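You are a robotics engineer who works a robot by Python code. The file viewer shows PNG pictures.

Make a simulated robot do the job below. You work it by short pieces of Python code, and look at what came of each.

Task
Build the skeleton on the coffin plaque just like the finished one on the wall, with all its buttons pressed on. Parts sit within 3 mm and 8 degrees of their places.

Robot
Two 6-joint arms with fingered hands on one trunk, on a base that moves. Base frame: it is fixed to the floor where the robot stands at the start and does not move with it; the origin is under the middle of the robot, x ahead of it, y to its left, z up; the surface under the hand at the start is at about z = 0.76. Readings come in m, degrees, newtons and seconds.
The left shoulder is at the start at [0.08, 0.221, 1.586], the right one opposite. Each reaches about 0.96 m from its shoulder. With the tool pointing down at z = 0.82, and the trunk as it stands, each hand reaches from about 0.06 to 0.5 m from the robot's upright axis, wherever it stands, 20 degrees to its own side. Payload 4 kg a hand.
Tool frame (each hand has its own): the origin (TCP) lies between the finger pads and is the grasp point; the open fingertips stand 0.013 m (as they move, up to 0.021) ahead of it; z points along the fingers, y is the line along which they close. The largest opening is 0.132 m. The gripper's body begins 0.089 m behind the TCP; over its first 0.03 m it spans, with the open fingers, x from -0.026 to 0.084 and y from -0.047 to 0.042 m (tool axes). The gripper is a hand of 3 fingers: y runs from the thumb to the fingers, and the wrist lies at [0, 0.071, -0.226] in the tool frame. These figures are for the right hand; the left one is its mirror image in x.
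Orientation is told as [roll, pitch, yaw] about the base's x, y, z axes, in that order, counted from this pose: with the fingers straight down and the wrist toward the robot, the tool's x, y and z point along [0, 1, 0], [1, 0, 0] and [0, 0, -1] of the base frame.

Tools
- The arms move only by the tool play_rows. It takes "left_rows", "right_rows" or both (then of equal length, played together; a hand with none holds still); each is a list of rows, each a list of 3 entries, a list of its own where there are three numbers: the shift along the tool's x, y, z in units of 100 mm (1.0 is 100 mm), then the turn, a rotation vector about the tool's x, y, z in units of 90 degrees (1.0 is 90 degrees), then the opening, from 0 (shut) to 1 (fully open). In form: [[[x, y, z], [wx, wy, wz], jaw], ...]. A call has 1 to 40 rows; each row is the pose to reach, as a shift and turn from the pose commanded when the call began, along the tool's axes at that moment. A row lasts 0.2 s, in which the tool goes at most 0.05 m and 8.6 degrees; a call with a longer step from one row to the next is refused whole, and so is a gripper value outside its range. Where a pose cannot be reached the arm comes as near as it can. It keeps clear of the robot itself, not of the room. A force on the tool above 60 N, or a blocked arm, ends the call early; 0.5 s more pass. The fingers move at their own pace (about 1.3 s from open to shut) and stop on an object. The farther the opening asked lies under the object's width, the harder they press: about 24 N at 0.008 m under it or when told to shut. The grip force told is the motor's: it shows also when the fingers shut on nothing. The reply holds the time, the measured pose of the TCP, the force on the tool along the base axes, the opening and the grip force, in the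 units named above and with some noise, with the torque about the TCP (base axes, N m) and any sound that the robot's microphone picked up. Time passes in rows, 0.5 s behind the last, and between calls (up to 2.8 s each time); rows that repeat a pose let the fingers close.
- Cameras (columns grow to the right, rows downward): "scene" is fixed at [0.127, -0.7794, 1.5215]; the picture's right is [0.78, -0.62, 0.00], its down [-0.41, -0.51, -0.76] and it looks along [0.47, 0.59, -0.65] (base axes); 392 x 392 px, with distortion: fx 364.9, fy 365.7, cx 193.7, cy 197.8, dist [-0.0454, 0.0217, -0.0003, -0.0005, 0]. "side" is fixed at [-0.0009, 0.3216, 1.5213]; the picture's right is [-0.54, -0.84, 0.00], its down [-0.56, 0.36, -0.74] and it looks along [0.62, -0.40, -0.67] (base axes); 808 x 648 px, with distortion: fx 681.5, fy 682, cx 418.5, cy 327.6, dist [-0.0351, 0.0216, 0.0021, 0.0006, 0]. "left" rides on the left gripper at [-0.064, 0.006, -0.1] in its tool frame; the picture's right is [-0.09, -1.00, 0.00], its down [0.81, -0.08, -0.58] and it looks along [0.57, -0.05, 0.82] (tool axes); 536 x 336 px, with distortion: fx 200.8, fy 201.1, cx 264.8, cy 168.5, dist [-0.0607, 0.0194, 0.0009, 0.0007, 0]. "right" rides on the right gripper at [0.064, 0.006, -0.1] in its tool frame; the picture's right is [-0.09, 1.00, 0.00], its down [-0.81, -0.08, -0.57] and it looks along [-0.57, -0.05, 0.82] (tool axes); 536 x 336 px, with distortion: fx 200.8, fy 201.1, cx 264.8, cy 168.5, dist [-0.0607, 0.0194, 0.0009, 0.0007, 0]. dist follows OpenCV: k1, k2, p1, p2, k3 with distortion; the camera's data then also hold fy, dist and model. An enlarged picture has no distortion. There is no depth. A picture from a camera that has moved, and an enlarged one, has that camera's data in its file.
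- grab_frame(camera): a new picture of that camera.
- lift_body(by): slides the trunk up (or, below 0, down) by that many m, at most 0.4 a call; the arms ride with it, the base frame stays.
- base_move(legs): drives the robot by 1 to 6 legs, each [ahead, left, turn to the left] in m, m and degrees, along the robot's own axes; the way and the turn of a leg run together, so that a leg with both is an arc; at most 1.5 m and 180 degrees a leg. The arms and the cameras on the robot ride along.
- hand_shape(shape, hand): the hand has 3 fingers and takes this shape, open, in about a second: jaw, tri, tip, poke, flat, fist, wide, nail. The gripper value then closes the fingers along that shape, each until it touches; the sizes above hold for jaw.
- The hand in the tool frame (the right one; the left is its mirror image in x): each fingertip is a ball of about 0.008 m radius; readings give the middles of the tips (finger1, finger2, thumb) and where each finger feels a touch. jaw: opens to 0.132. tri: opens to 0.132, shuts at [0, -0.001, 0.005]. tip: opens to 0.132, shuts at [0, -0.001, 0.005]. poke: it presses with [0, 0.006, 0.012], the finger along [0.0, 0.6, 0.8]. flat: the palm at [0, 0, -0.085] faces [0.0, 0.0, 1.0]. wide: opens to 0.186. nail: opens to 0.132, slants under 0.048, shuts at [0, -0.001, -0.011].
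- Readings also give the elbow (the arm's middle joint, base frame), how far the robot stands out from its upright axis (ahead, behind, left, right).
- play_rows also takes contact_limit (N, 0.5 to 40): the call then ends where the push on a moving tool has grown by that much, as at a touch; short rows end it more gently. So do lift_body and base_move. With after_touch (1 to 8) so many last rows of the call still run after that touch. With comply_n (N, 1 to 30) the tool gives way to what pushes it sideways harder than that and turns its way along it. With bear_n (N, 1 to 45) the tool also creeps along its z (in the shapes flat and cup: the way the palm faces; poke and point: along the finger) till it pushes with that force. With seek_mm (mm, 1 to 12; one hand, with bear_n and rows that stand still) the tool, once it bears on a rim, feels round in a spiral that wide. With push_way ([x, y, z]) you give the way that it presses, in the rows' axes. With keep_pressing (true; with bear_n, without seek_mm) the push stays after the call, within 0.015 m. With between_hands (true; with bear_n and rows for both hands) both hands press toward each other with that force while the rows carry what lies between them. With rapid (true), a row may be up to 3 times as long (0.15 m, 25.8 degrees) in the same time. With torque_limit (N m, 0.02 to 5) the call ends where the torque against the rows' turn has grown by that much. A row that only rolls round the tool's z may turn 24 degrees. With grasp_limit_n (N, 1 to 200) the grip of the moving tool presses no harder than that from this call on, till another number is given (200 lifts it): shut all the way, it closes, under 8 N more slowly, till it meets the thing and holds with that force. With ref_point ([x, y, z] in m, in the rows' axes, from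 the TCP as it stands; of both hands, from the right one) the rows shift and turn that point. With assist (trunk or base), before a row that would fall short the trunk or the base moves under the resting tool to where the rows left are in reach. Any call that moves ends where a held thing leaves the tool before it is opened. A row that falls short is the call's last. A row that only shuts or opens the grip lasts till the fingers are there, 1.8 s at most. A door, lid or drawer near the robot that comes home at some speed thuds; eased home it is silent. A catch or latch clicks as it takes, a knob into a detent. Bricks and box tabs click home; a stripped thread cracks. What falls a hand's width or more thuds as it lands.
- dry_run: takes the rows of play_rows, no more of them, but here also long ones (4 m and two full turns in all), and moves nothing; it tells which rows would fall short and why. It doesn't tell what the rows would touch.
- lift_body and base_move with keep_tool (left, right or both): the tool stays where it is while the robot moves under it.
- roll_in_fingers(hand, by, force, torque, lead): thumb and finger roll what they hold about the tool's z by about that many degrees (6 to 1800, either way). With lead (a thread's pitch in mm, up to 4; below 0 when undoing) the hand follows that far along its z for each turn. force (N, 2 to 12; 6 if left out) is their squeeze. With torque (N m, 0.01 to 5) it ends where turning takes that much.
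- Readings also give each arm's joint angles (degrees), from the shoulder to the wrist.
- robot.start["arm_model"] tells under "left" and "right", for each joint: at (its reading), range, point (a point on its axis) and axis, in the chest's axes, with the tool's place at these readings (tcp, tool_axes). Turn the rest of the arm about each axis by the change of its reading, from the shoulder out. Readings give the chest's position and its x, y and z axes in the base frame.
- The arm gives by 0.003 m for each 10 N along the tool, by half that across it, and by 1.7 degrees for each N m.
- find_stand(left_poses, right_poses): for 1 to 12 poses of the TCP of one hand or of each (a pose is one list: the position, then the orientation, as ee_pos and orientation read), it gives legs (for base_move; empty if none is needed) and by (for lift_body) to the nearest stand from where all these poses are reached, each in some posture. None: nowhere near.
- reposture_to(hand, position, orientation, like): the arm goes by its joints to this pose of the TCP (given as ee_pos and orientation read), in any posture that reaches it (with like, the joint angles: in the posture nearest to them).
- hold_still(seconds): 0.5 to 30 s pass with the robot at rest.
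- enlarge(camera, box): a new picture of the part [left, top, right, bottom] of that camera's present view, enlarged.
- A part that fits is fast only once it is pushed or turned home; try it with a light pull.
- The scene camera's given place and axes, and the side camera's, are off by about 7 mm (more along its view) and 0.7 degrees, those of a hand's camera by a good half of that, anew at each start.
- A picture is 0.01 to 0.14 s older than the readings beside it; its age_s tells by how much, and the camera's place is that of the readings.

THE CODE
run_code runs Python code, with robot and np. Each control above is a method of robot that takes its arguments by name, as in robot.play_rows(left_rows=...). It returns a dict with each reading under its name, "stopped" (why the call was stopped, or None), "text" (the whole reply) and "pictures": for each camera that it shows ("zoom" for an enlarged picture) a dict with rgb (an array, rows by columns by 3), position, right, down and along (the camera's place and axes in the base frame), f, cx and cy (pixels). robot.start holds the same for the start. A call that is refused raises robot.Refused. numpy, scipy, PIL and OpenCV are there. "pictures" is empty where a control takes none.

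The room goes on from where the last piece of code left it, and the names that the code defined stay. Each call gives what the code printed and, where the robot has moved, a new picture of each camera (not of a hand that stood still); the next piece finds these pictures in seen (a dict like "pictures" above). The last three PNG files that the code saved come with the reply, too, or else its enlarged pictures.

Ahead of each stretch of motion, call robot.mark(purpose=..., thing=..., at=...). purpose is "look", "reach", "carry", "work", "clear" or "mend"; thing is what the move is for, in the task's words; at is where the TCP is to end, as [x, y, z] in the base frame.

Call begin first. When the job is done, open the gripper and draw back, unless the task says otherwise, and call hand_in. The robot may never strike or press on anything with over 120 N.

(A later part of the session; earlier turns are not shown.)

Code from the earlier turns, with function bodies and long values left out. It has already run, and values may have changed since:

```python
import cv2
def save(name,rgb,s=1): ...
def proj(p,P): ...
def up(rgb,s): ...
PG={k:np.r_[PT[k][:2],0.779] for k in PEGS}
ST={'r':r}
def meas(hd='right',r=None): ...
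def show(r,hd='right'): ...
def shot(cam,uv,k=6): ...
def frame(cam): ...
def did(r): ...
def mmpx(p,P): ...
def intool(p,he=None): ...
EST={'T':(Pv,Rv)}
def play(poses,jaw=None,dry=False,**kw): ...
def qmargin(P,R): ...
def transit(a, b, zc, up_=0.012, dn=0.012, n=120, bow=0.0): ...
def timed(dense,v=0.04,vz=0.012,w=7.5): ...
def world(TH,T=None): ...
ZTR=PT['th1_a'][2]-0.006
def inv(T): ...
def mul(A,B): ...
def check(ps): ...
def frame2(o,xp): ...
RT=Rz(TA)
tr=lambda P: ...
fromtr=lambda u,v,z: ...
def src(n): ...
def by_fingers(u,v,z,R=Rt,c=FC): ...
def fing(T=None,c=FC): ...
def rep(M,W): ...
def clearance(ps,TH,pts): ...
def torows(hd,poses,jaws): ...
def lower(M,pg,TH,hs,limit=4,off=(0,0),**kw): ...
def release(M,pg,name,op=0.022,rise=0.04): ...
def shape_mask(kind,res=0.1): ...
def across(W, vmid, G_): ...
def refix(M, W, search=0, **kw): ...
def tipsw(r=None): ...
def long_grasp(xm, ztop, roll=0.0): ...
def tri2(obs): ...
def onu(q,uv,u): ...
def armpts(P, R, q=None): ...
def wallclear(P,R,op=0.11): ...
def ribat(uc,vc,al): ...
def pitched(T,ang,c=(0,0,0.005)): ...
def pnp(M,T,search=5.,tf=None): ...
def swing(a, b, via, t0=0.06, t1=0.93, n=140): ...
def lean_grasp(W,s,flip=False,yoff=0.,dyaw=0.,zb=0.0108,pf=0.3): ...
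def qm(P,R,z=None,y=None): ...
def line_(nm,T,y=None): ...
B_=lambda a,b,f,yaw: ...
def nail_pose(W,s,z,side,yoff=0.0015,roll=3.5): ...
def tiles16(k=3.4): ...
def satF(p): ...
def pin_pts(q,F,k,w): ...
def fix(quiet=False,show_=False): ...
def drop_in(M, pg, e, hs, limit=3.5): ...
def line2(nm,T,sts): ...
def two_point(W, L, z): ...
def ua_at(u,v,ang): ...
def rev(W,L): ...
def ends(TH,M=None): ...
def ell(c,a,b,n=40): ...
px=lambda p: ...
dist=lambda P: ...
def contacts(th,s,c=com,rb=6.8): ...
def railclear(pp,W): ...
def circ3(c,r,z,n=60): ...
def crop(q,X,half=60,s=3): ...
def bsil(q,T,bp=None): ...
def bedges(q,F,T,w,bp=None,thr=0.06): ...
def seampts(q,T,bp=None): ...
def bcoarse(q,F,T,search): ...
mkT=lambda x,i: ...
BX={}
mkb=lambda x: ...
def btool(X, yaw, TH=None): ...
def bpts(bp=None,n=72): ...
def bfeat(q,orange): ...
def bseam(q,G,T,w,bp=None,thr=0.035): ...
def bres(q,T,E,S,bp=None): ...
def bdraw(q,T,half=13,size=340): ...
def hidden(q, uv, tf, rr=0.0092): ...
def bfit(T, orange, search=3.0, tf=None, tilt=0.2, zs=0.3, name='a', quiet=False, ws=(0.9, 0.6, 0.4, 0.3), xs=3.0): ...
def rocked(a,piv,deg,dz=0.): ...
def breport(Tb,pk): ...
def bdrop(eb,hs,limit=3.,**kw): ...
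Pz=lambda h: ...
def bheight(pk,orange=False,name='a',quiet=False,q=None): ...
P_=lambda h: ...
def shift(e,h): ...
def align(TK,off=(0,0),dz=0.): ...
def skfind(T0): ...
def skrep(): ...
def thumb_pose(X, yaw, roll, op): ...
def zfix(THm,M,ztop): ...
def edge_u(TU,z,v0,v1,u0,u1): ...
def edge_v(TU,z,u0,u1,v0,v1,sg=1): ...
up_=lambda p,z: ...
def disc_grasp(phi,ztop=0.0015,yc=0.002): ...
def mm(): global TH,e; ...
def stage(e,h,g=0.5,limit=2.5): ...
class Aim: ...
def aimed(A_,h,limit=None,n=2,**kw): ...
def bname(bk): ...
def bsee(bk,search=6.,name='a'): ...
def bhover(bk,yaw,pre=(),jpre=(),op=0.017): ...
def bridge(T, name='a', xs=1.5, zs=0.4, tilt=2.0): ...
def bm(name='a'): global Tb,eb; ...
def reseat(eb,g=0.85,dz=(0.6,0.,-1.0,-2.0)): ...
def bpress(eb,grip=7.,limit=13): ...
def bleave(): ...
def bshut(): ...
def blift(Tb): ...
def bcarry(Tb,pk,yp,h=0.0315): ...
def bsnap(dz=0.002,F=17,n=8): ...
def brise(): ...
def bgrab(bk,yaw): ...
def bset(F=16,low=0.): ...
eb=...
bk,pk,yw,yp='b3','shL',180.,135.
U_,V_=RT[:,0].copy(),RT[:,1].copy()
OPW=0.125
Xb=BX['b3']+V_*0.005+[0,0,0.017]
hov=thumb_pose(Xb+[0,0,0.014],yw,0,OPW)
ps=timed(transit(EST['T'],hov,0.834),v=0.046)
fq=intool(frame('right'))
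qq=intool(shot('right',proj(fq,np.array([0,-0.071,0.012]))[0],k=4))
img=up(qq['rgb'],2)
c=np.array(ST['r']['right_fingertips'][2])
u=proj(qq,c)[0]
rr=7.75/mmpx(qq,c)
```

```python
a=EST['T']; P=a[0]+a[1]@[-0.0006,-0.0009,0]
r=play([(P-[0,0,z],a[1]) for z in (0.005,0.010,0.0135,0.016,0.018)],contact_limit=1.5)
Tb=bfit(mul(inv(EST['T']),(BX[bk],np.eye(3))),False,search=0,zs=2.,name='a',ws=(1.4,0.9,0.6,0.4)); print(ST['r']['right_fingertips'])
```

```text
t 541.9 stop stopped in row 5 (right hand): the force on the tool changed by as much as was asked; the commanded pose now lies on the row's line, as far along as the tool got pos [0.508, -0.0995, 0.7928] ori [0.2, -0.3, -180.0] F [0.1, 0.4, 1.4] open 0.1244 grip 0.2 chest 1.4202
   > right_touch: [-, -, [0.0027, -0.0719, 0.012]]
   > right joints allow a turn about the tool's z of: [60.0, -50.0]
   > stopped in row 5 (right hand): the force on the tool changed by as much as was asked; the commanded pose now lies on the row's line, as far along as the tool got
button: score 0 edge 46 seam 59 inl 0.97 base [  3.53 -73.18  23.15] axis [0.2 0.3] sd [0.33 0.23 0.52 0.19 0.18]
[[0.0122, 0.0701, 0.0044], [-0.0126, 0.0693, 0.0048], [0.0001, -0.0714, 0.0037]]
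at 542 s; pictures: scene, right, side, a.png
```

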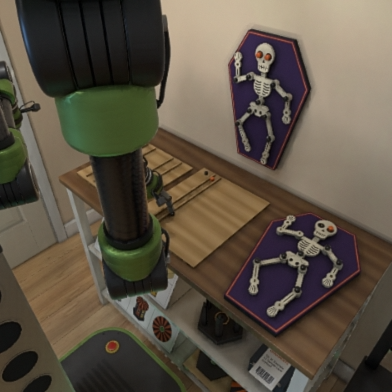

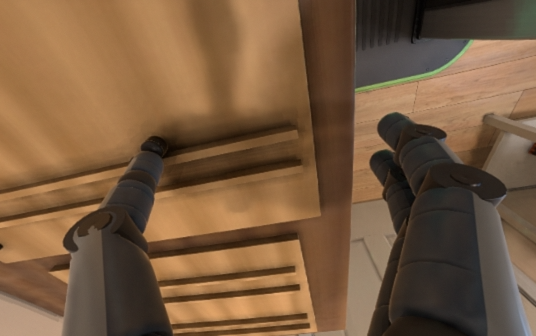

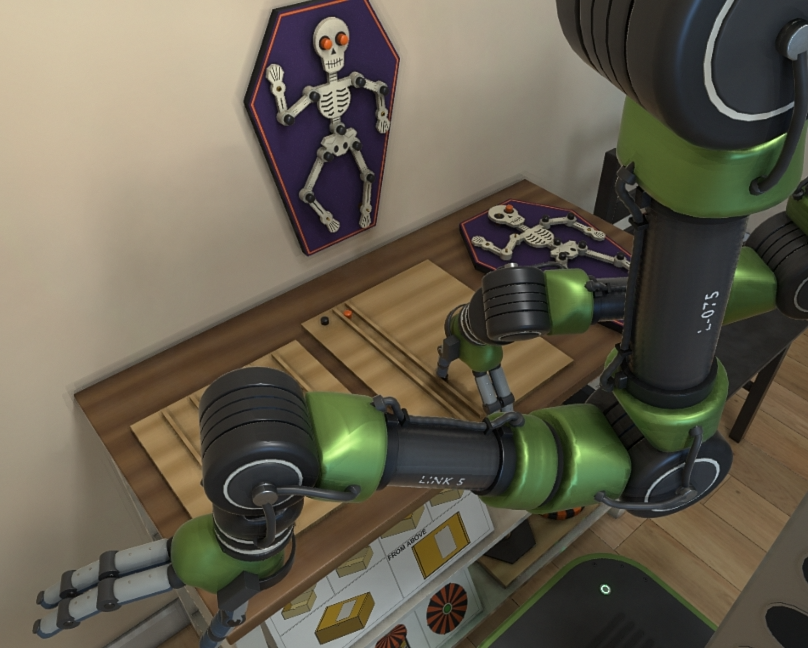

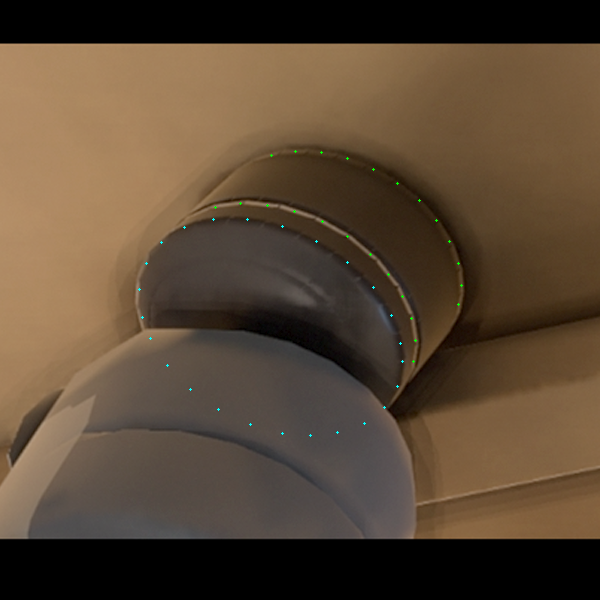

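```python
a=EST['T']; robot.mark(purpose='work',thing='black button',at=(a[0]-V_*0.022).tolist())
play([(a[0]-V_*s,a[1]) for s in (0.001,0.004,0.008)],bear_n=2)
Tb1=bfit(Tb,False,search=4.,zs=2.,name=None,quiet=True); Tb1=bfit(Tb1,False,search=0,zs=2.,tilt=3,name='a'); slip=(Tb1[0]-Tb[0])*1000; print('slip',slip)
if np.linalg.norm(slip[:2])<2:
    a=EST['T']; play([(a[0]-V_*s,a[1]) for s in (0.004,0.009,0.014)],bear_n=2)
    Tb1=bfit(Tb1,False,search=4.,zs=2.,name=None,quiet=True); Tb1=bfit(Tb1,False,search=0,zs=2.,tilt=3,name='b'); print('slip',(Tb1[0]-Tb[0])*1000, tr(world(Tb1)[0]))
```

```text
t 543.1 stop None pos [0.5084, -0.1074, 0.792] ori [0.3, -0.1, -179.8] F [-1.4, -0.3, 2.8] open 0.1258 grip 0.0 chest 1.4203
   > right_touch: [-, -, [0.002, -0.0716, 0.0122]]
   > right joints allow a turn about the tool's z of: [60.0, -50.0]
button: score 0 edge 44 seam 52 inl 1.0 base [  3.61 -72.49  22.53] axis [0.5 0.4] sd [0.37 0.24 0.58 0.69 0.45]
slip [ 0.0802  0.6914 -0.612 ]
t 544.2 stop None pos [0.5113, -0.1224, 0.7915] ori [0.1, 0.0, -179.6] F [-0.1, 0.9, 2.5] open 0.124 grip 0.1 chest 1.4203
   > right_touch: [-, -, [0.0015, -0.0722, 0.0107]]
   > right joints allow a turn about the tool's z of: [70.0, -40.0]
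button: score 0 edge 44 seam 55 inl 0.97 base [  3.39 -72.1   22.14] axis [0.4 0.4] sd [0.41 0.28 0.66 0.63 0.5 ]
slip [-0.1444  1.0884 -1.0101] [ 561.2388 -202.1807]
at 544 s; pictures: scene, right, side, a.png, b.png
```

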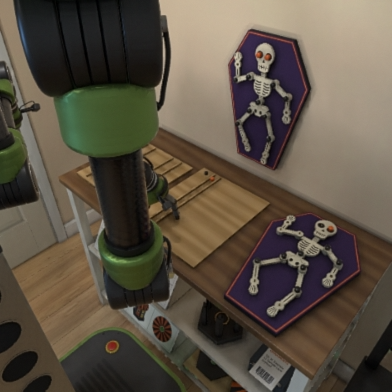

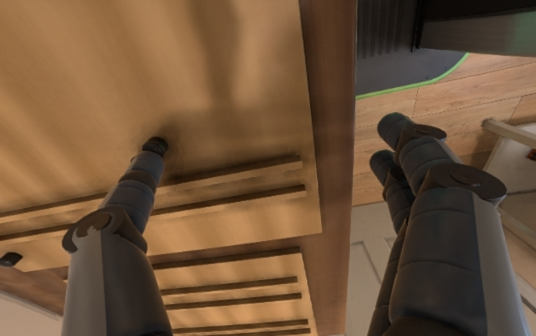

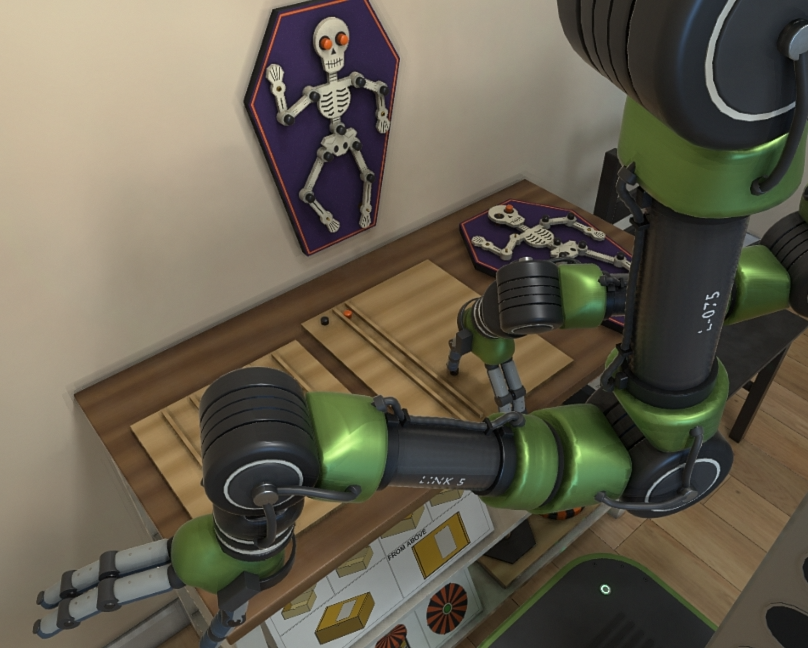

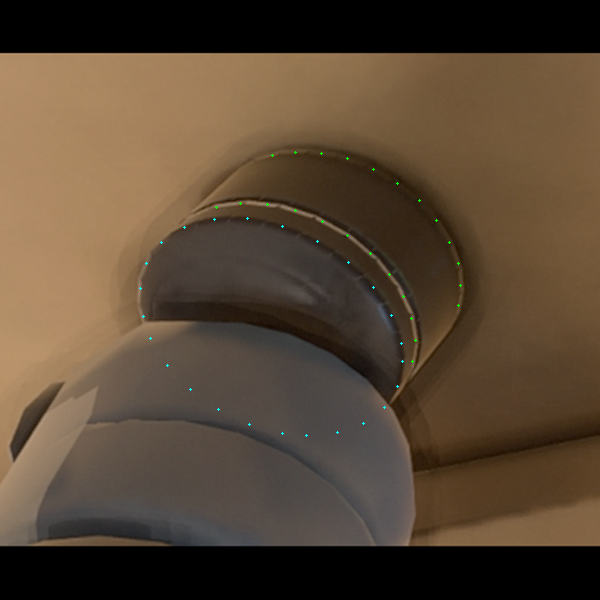

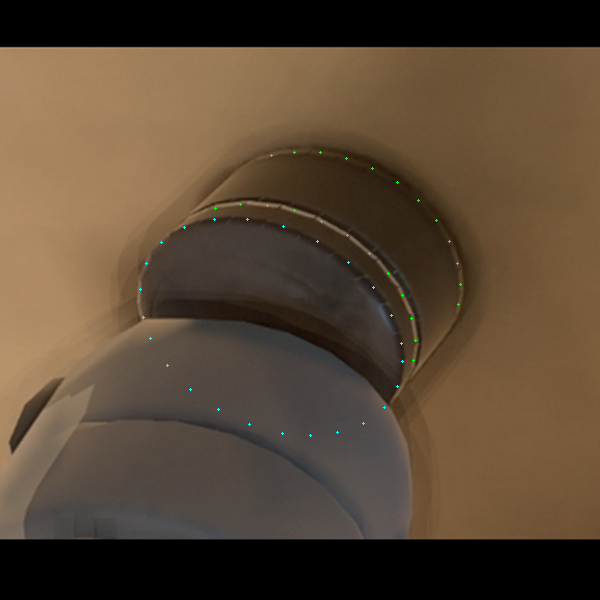

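```python
BX[bk]=np.r_[world(Tb1)[0][:2],BX[bk][2]]; yw=178.
def bover(bk,yaw,zc=0.807):
    G=btool(BX[bk],yaw); hov=(G[0]+[0,0,0.017],G[1]); a=EST['T']
    ps=timed(transit(a,hov,zc),v=0.02); check(ps); robot.mark(purpose='reach',thing=bname(bk),at=G[0].tolist())
    print(np.round([p[0][2] for p in ps],4))
    play(ps,jaw=[OPW]*2+[0.017]*(len(ps)-2),grasp_limit_n=200); return bsee(bk)
Tb=bover(bk,yw)
```

```text
rows 7 margin 39.2 end 43.9 max tilt 1.9 | every row is in reach
[0.795  0.8063 0.807  0.807  0.807  0.8047 0.8007]
t 546.5 stop None pos [0.5851, -0.1257, 0.8025] ori [-0.1, -2.1, 177.9] F [-0.4, -0.7, 0.8] open 0.0261 grip 5.5 chest 1.4203
   > right joints allow a turn about the tool's z of: [70.0, -40.0]
button: score 0 edge 67 seam 60 inl 0.94 base [ 1.06  1.   34.15] axis [-0.1  1.9] sd [0.03 0.15 0.35 0.17 0.19]
hand is off by [0.29 1.45 2.35]
at 547 s; pictures: scene, right, side, a.png
```

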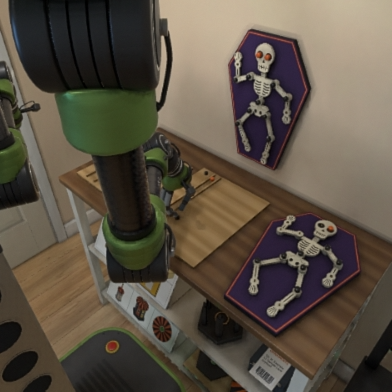

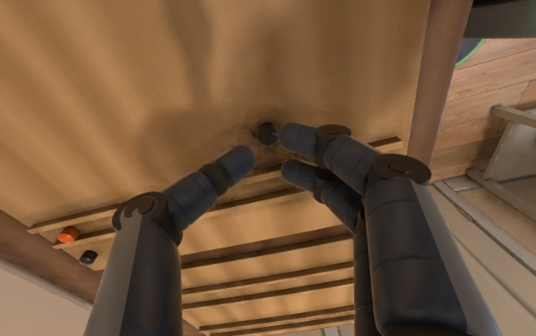

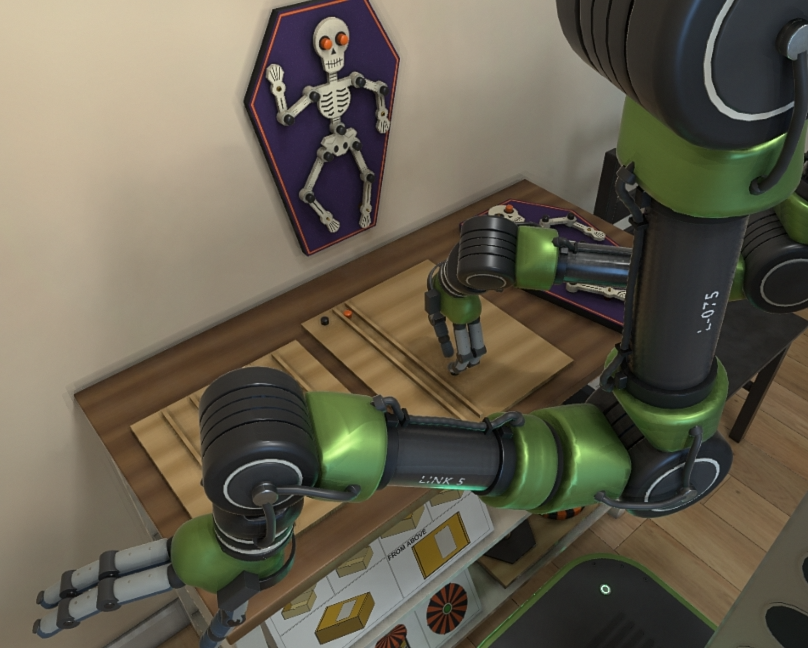

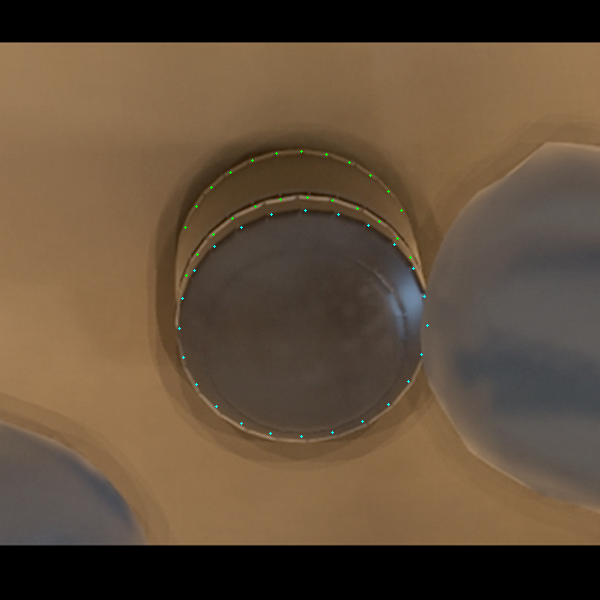

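```python
def bcarry(Tb,pk,yp,h=0.0305):
    b=btool(PG[pk]+[-0.0003,0.001,h],yp,Tb); a=EST['T']; zc=b[0][2]+0.008
    ps=timed(transit(a,b,zc),v=0.042); check(ps); robot.mark(purpose='carry',thing=bname(bk),at=(b[0]-[0,0,h-0.018]).tolist())
    play(ps); fix(); Tb=bridge(Tb); return Tb,breport(Tb,pk)
def bgrab(bk,yaw):
    G=btool(BX[bk],yaw); G=(G[0],EST['T'][1])
    r=play([(G[0]+[0,0,z],G[1]) for z in (0.011,0.005,0.001,-0.002,-0.0045,-0.007)],jaw=[0.017,0.017,0.014,0.014,0.014,0.014],contact_limit=2.5)
    tt=r.get('right_touch') or [None]*3
    if not r['stopped'] or tt[0] is not None or tt[1] is not None or r['right_ee_pos'][2]>0.7862: print('ODD TOUCH'); return None
    return bshut()
Tb=bgrab(bk,yw)
if Tb is not None:
    Tb,ok=blift(Tb); print(ok)
    if ok: Tb,eb=bcarry(Tb,pk,yp)
```

```text
t 548.5 stop stopped in row 5 (right hand): the force on the tool changed by as much as was asked; the commanded pose now lies on the row's line, as far along as the tool got pos [0.5859, -0.1268, 0.785] ori [-0.1, -1.9, 178.0] F [0.4, -0.8, 2.4] open 0.0145 grip 0.1 chest 1.4202
   > right_touch: [-, -, [0.0014, -0.0171, 0.0155]]
   > right joints allow a turn about the tool's z of: [80.0, -40.0]
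   > stopped in row 5 (right hand): the force on the tool changed by as much as was asked; the commanded pose now lies on the row's line, as far along as the tool got
t 550.3 stop None pos [0.586, -0.1266, 0.785] ori [-0.1, -2.0, 177.9] F [0.2, -0.3, 3.3] open 0.0028 grip 1.8 chest 1.4203
   > left_mean force: [-0.03, -0.15, -0.02]
   > right_mean force: [0.41, 0.07, 2.11]
   > right_touch: [[0.0063, 0.0078, 0.0069], [-0.0064, 0.0064, 0.0066], [0.0011, -0.0069, 0.0106]]
   > right joints allow a turn about the tool's z of: [80.0, -40.0]
button: score 0 edge 33 seam 30 inl 0.97 base [-0.74  3.16 15.68] axis [-0.4  1.4] sd [0.26 0.05 0.47 1.06 0.56]
balls in part [[12.8, -8.3, 9.2], [-11.5, -7.0, 11.1], [1.1, 13.3, 11.1]]
t 551.2 stop None pos [0.5842, -0.1279, 0.792] ori [-0.1, -2.0, 177.9] F [-0.6, -0.3, 0.5] open 0.0034 grip 1.4 chest 1.4203
   > right_touch: [[0.0058, 0.0082, 0.0064], [-0.0055, 0.0067, 0.0065], [0.0014, -0.003, 0.0066]]
   > right joints allow a turn about the tool's z of: [80.0, -40.0]
button: score 0 edge 29 seam 27 inl 0.98 base [-0.61  2.95 15.83] axis [-1.   3.5] sd [0.3  0.05 0.5  1.29 0.74]
balls in part [[12.4, -7.3, 11.7], [-11.5, -6.8, 11.7], [1.1, 13.5, 10.7]]
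True
rows 14 margin 39.3 end 43.9 max tilt 3.6 | every row is in reach
t 554.7 stop None pos [0.7911, -0.4139, 0.8236] ori [-0.8, -3.3, 134.8] F [0.5, 0.7, 0.1] open 0.0034 grip 1.5 chest 1.4201
   > right_touch: [[0.0052, 0.0087, 0.0076], [-0.006, 0.0071, 0.0072], [0.0011, -0.0018, 0.0054]]
   > right joints allow a turn about the tool's z of: [80.0, -40.0]
fix: lines [0, 3, 4, 5] pegs [] parts ['pel', 'rib', 'sk', 'uaL', 'uaR'] med 0.27 sd [0.08 0.08 0.04] pose [ 0.7888 -0.4148  0.8237] [ -0.77  -3.18 134.71] vs est [-3.71 -1.73 -0.36]
ridge fit n 19 inl 1.0 base [-0.61  2.9  15.82] axis [-1.2  3.7] change [-0.02  0.03  0.    0.19 -0.18]
button base vs pin [-3.96 -0.87 30.12] tilt [-0.   0.7]
at 555 s; pictures: scene, right, side, b.png, a.png
```

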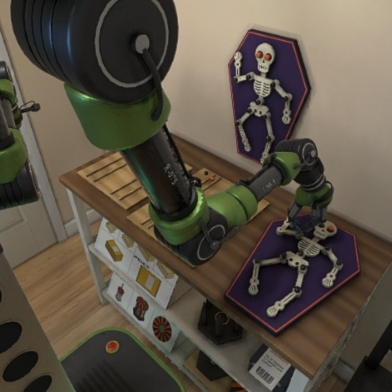

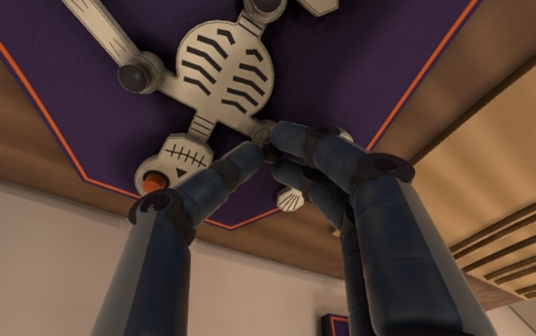

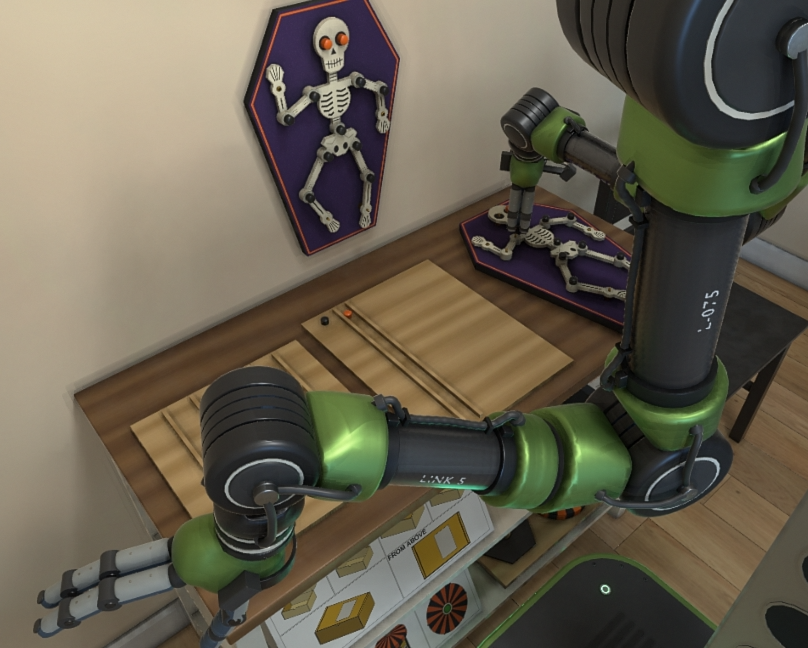

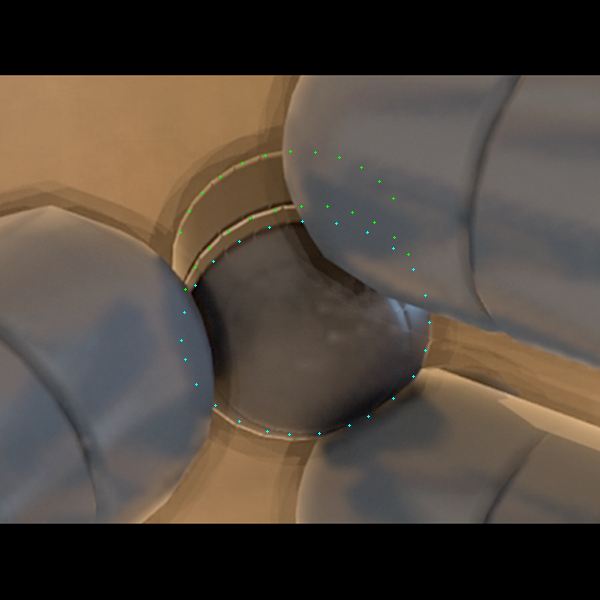

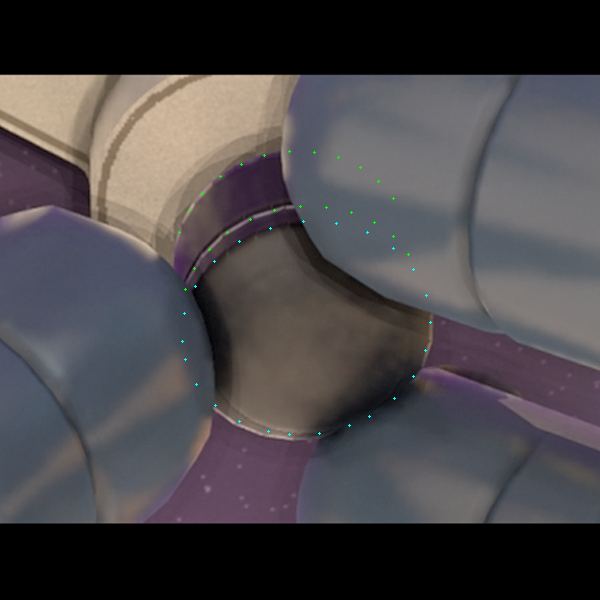

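```python
stage(eb,25.6,g=0.8); bm()
```

```text
t 555.7 stop None pos [0.7938, -0.4141, 0.8195] ori [-0.8, -3.3, 134.8] F [-0.1, -0.1, -0.7] open 0.0034 grip 1.9 chest 1.4201
   > right_touch: [[0.0042, 0.0081, 0.0063], [-0.0065, 0.0071, 0.0072], [0.0015, -0.0032, 0.0072]]
   > right joints allow a turn about the tool's z of: [90.0, -40.0]
ridge fit n 24 inl 0.96 base [-0.6   2.91 15.82] axis [-1.3  3.6] change [ 0.   -0.01  0.01 -0.05 -0.04]
button base vs pin [-0.41 -0.43 25.7 ] tilt [0.  0.7]
at 556 s; pictures: scene, right, side, a.png
```

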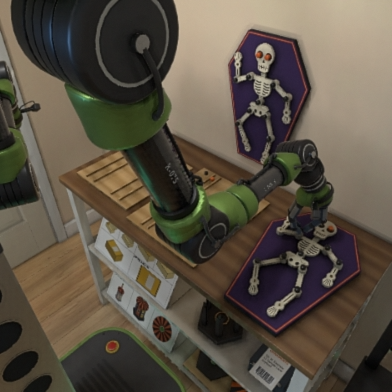

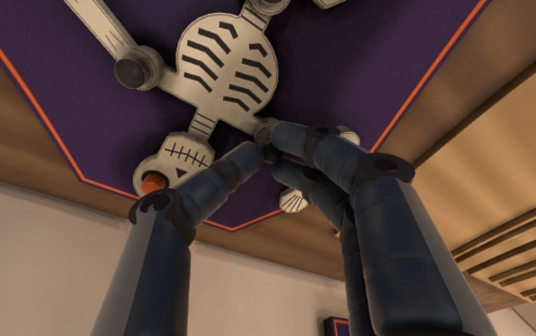

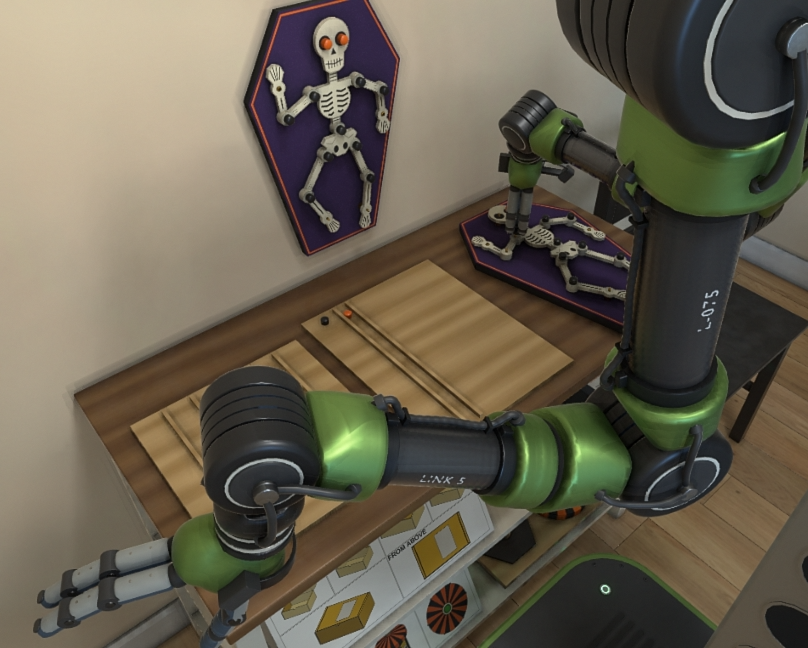

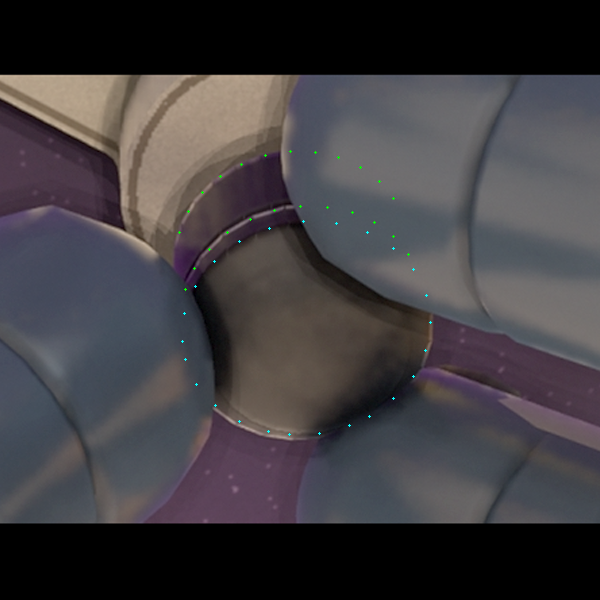

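```python
stage(eb,19.9,g=1.2); bm()
```

```text
t 556.8 stop None pos [0.7952, -0.4142, 0.8132] ori [-0.8, -3.3, 134.8] F [-0.6, -0.1, 0.7] open 0.0034 grip 1.8 chest 1.4201
   > right_touch: [[0.0043, 0.0078, 0.0075], [-0.0064, 0.0069, 0.0069], [-0.0006, -0.0037, 0.0072]]
   > right joints allow a turn about the tool's z of: [100.0, -40.0]
ridge fit n 25 inl 1.0 base [-1.06  3.38 15.84] axis [1.1 1. ] change [-0.21 -0.19  0.01 -2.66  2.39]
button base vs pin [ 0.57  0.34 19.32] tilt [ 0.2 -2.9]
at 557 s; pictures: scene, right, side, a.png
```

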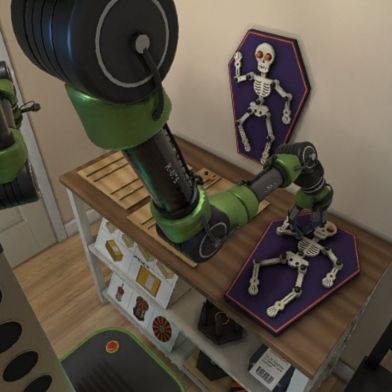

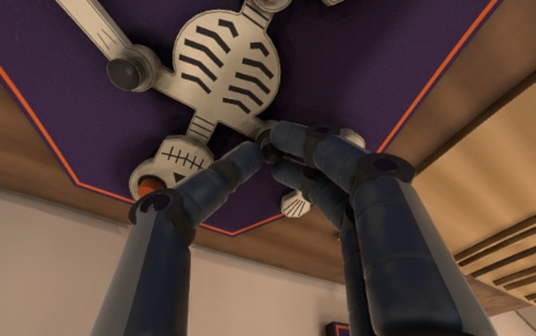

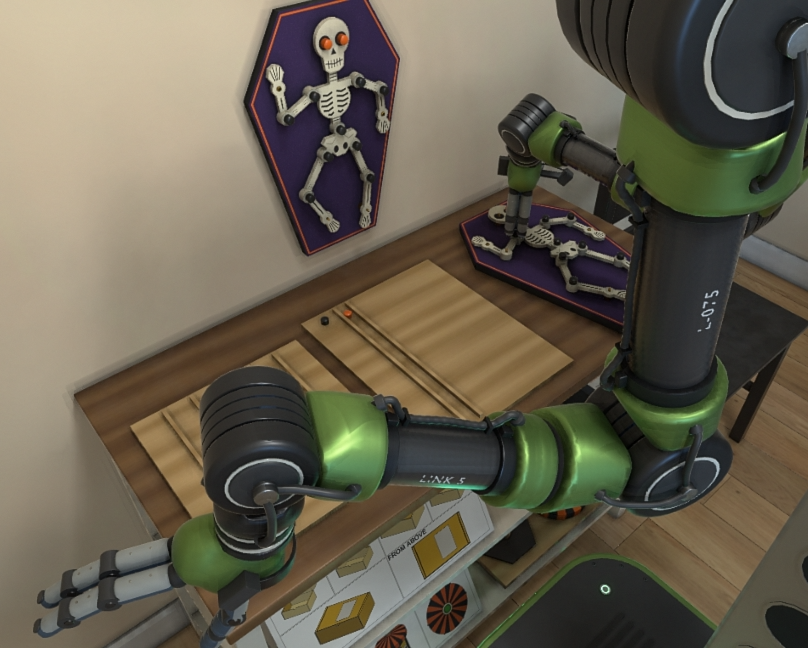

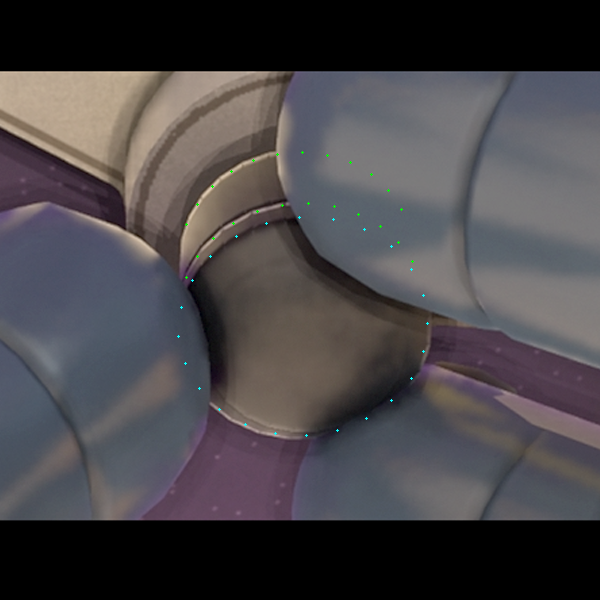

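```python
sn=bset(); print(sn)
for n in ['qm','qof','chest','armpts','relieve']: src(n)
```

```text
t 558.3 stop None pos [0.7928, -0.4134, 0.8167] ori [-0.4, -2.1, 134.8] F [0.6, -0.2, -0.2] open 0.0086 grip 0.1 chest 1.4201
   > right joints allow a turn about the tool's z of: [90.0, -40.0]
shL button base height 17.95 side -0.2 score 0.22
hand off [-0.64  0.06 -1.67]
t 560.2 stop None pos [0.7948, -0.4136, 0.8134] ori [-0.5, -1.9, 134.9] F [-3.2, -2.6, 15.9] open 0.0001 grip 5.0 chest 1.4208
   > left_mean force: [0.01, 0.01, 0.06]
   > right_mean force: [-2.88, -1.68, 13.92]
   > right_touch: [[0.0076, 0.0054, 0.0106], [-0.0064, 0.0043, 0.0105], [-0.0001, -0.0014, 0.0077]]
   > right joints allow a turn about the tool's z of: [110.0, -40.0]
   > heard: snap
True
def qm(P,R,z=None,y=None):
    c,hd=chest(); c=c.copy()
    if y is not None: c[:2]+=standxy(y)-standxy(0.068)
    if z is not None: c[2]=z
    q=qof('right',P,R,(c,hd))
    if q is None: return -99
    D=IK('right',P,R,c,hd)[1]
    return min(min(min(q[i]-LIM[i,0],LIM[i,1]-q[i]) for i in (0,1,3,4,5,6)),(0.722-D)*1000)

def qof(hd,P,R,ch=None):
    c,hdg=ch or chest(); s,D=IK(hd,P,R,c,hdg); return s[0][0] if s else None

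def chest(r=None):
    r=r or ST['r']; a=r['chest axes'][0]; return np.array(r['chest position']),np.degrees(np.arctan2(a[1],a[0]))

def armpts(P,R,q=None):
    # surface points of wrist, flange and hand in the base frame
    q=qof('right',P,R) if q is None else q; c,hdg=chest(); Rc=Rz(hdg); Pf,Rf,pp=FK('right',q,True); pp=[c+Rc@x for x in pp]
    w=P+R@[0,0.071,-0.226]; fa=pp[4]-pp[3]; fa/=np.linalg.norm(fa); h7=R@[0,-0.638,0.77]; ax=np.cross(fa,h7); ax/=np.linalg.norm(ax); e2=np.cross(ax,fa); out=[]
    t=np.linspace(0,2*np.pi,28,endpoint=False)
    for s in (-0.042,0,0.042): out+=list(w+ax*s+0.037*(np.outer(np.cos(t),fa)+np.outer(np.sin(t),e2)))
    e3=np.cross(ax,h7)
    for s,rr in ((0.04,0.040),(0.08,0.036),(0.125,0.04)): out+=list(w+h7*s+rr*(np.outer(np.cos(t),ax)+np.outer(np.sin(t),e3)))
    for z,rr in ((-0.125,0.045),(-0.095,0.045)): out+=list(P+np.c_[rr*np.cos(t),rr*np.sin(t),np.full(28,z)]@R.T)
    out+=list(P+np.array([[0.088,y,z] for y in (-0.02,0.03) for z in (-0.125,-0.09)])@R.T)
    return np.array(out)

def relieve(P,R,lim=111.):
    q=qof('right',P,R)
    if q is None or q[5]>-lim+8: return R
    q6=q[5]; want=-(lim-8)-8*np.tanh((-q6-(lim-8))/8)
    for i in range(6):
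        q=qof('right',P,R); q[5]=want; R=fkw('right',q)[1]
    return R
at 560 s; pictures: scene, right, side, c.png
```

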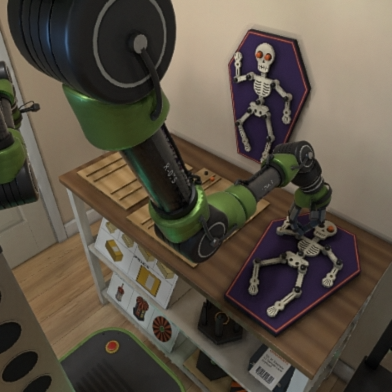

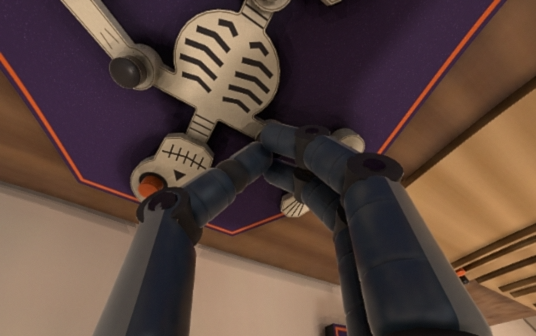

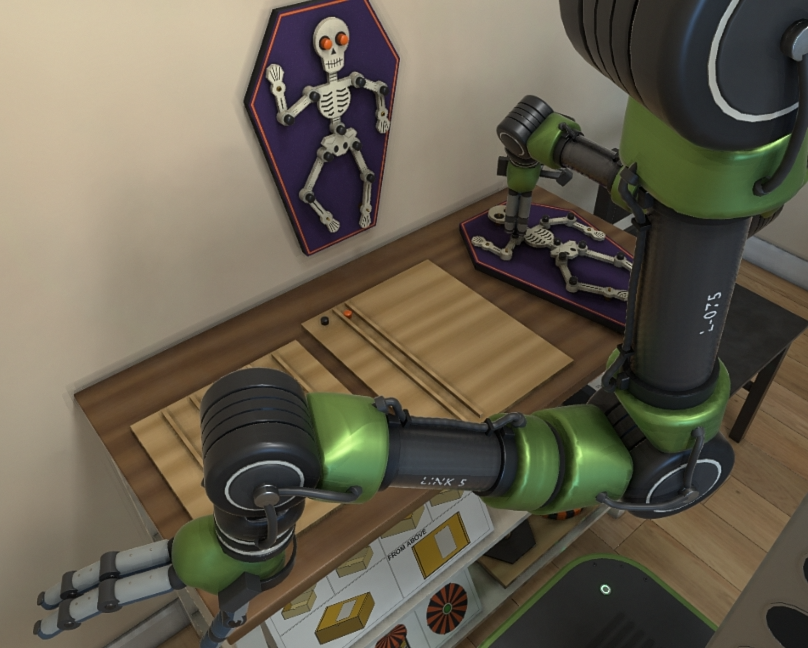

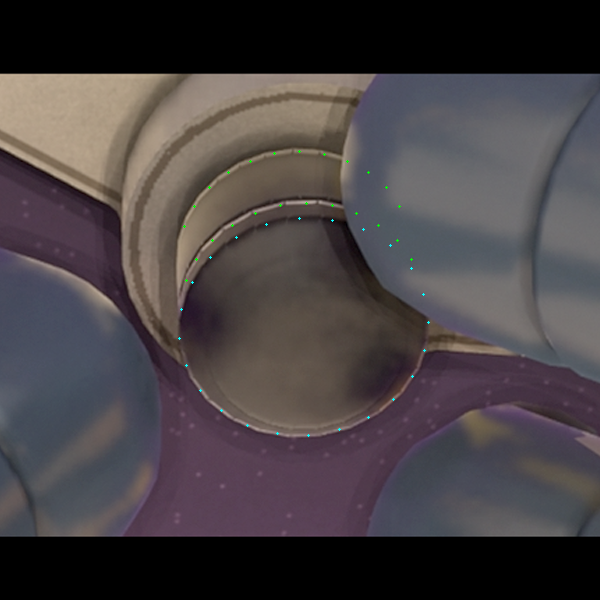

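```python
brise()
print(tr(BX['b9']),tr(BX['o2']))
Xf=fromtr(467,-156.3,ZTR); print(Xf)
for z in (1.42,1.39,1.37,1.35,1.33):
    print(z,'b9',[round(float(qm(*(lambda G:(G[0]+[0,0,.0],G[1]))(btool(BX['b9'],y)),z)),0) for y in (150,160,170,180,188)],'hov',round(float(qm(*(lambda G:(G[0]+[0,0,.045],G[1]))(btool(BX['b9'],170)),z)),0),
      'elL',[round(float(qm(*btool(PG['elL']+[0,0,.02],y),z)),0) for y in (130,140,150)],'eyeL',[round(float(qm(*btool(PG['eyeL']+[0,0,.02],y),z)),0) for y in (135,145,155)],
      'drag',[round(float(qm(*thumb_pose(fromtr(u,-156,ZTR+0.017),188,-3,OPW),z)),0) for u in (775,620,471)],'front',round(float(qm(*btool(Xf,188),z)),0))
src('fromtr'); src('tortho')
```

```text
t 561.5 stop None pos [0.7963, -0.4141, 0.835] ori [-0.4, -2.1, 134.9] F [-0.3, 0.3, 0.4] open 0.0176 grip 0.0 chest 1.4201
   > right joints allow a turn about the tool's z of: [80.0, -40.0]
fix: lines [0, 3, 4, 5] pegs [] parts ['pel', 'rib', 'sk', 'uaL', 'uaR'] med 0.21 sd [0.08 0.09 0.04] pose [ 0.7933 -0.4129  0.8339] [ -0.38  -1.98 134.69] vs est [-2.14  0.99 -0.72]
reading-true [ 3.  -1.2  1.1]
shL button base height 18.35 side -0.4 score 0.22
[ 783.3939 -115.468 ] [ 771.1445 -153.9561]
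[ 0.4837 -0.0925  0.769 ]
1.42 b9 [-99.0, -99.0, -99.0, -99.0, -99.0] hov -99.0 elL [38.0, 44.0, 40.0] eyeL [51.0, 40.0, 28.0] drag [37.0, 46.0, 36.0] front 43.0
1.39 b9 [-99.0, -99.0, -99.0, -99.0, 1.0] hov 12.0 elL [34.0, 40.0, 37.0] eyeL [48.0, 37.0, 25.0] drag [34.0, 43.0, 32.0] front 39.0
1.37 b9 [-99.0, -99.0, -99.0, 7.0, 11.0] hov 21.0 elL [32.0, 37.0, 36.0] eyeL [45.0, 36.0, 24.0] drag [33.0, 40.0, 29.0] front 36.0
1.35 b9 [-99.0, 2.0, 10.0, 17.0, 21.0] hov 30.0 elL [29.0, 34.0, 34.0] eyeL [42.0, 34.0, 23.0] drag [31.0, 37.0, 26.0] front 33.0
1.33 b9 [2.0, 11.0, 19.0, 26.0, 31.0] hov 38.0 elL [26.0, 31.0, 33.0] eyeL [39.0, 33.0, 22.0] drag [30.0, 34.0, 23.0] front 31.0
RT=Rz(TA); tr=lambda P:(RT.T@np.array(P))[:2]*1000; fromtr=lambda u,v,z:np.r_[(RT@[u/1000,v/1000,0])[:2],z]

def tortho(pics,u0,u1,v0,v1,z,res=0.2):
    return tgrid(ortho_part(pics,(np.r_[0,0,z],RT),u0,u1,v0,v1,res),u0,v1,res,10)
at 561 s; pictures: scene, right, side, c.png
```

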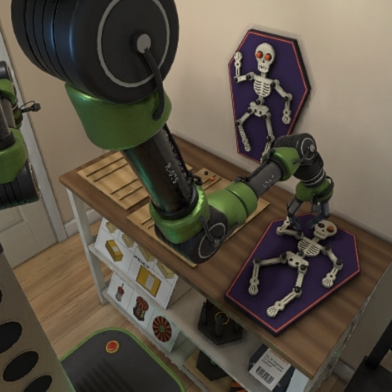

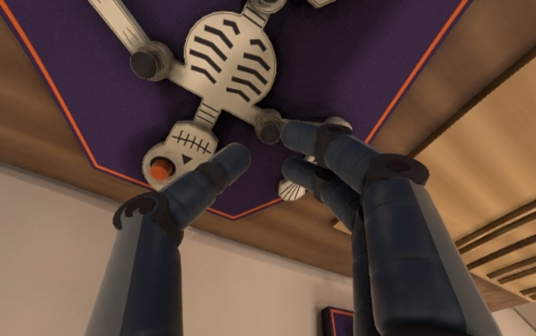

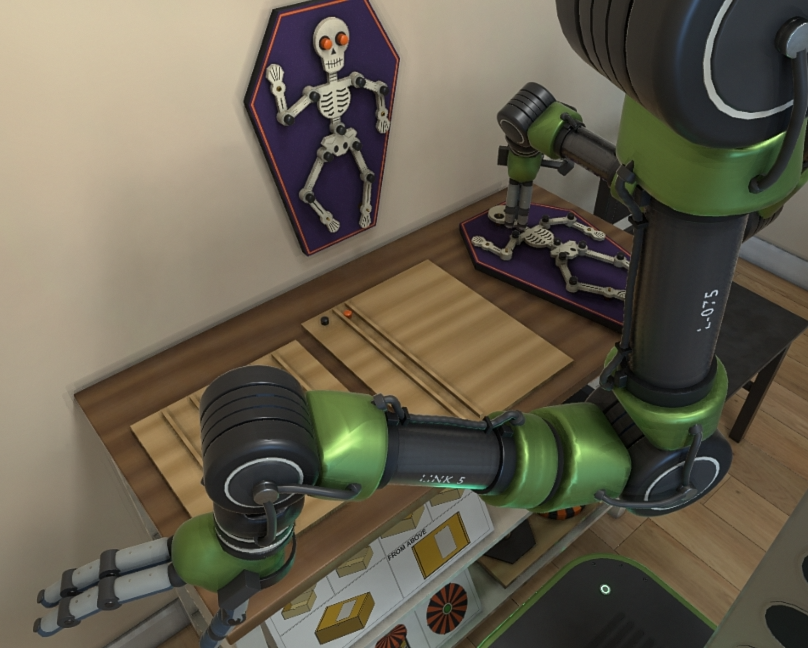

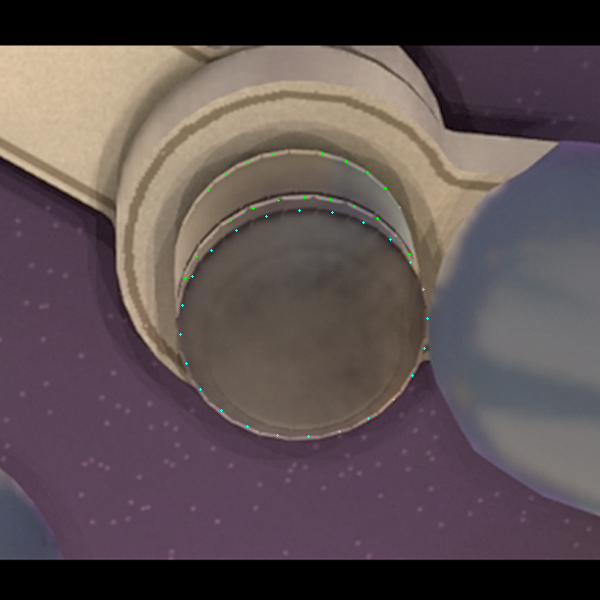

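```python
bk,pk,yw,yp='b9','elL',182.,140.
G=btool(BX[bk],yw); hi=(G[0]+[0,0,0.020+0.075],G[1]); a=EST['T']
mid=transit(a,hi,0.836); n=len(mid)
dense=[(np.r_[p[:2],a[0][2]+(hi[0][2]-a[0][2])*np.sin(np.pi/2*np.linalg.norm(p[:2]-a[0][:2])/np.linalg.norm(hi[0][:2]-a[0][:2]))],R) for p,R in mid]
ps=timed(dense,v=0.046); check(ps); print(min(wallclear(*p,op=0.02) for p in ps), wallclear(*G,op=0.02))
```

```text
rows 11 margin 29.6 end 29.6 max tilt 2.0 | every row is in reach
Traceback (most recent call last):
  File "code305", line 5, in <module>
    ps=timed(dense,v=0.046); check(ps); print(min(wallclear(*p,op=0.02) for p in ps), wallclear(*G,op=0.02))
                                                                                      ~~~~~~~~~^^^^^^^^^^^^
  File "code121", line 18, in wallclear
    A_=np.vstack([armpts(P,R),P+np.array([[x,s*(op/2+0.022),z] for x in (-.022,.022) for s in (-1,1) for z in (0,-0.04)])@R.T]); U=A_@RT*1000
                  ~~~~~~^^^^^
  File "code121", line 4, in armpts
    q=qof('right',P,R) if q is None else q; c,hdg=chest(); Rc=Rz(hdg); Pf,Rf,pp=FK('right',q,True); pp=[c+Rc@x for x in pp]
                                                                                ~~^^^^^^^^^^^^^^^^
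  File "code11", line 13, in FK
    Ri=rv(a,np.radians(q[i]-m['at'][i])); t=R@(p-Ri@p)+t; R=R@Ri
                       ~^^^
TypeError: 'NoneType' object is not subscriptable
at 561 s; pictures: scene, side
```

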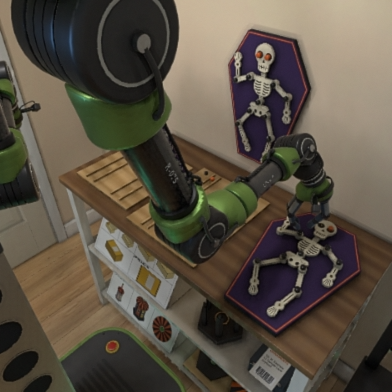

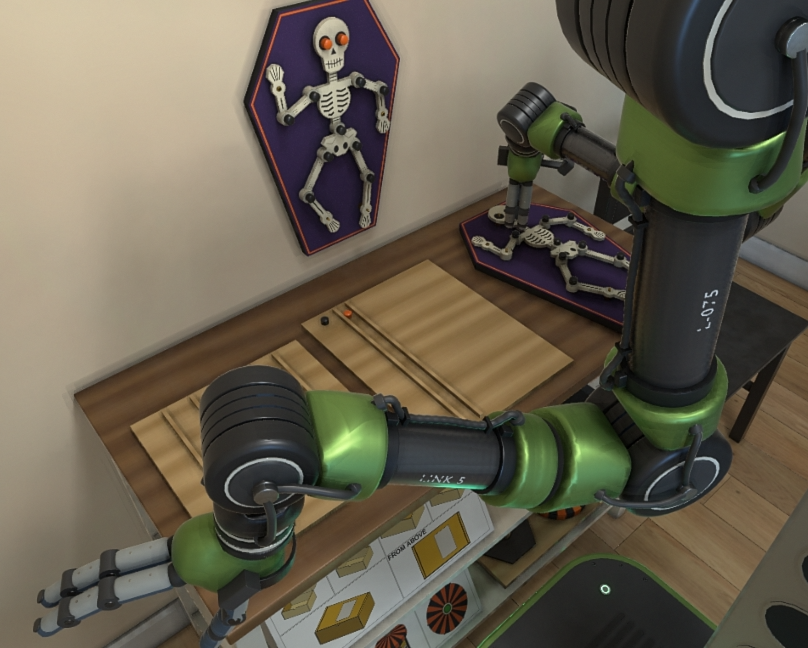

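```python
wc=min(wallclear(*p,op=0.02) for p in ps); print(wc, wallclear(G[0]+[0,0,0.075],G[1],op=0.02))
if wc>20:
    robot.mark(purpose='reach',thing='black button',at=G[0].tolist())
    play(ps,jaw=[0.017]*len(ps)); m0=meas()
    r=did(robot.lift_body(by=-0.075)); show(r); EST['T']=(EST['T'][0]+meas()[0]-m0[0],EST['T'][1]); Tb=bsee(bk)
```

```text
31.9 31.9
t 564.2 stop None pos [0.7935, -0.0088, 0.8811] ori [0.2, -2.2, -177.6] F [0.6, 0.7, -0.1] open 0.0177 grip 0.0 chest 1.4207
   > right joints allow a turn about the tool's z of: [30.0, -30.0]
t 565.6 stop None pos [0.7945, -0.0088, 0.8042] ori [0.1, -2.2, -177.6] F [0.2, -0.3, 0.9] open 0.0177 grip 0.1 chest 1.3449
button: score 0 edge 72 seam 60 inl 0.98 base [ 1.04 -1.15 36.37] axis [-0.1  1.9] sd [0.03 0.15 0.34 0.17 0.19]
hand is off by [-2.88  1.38  3.54]
at 566 s; pictures: scene, right, left, side, a.png
```

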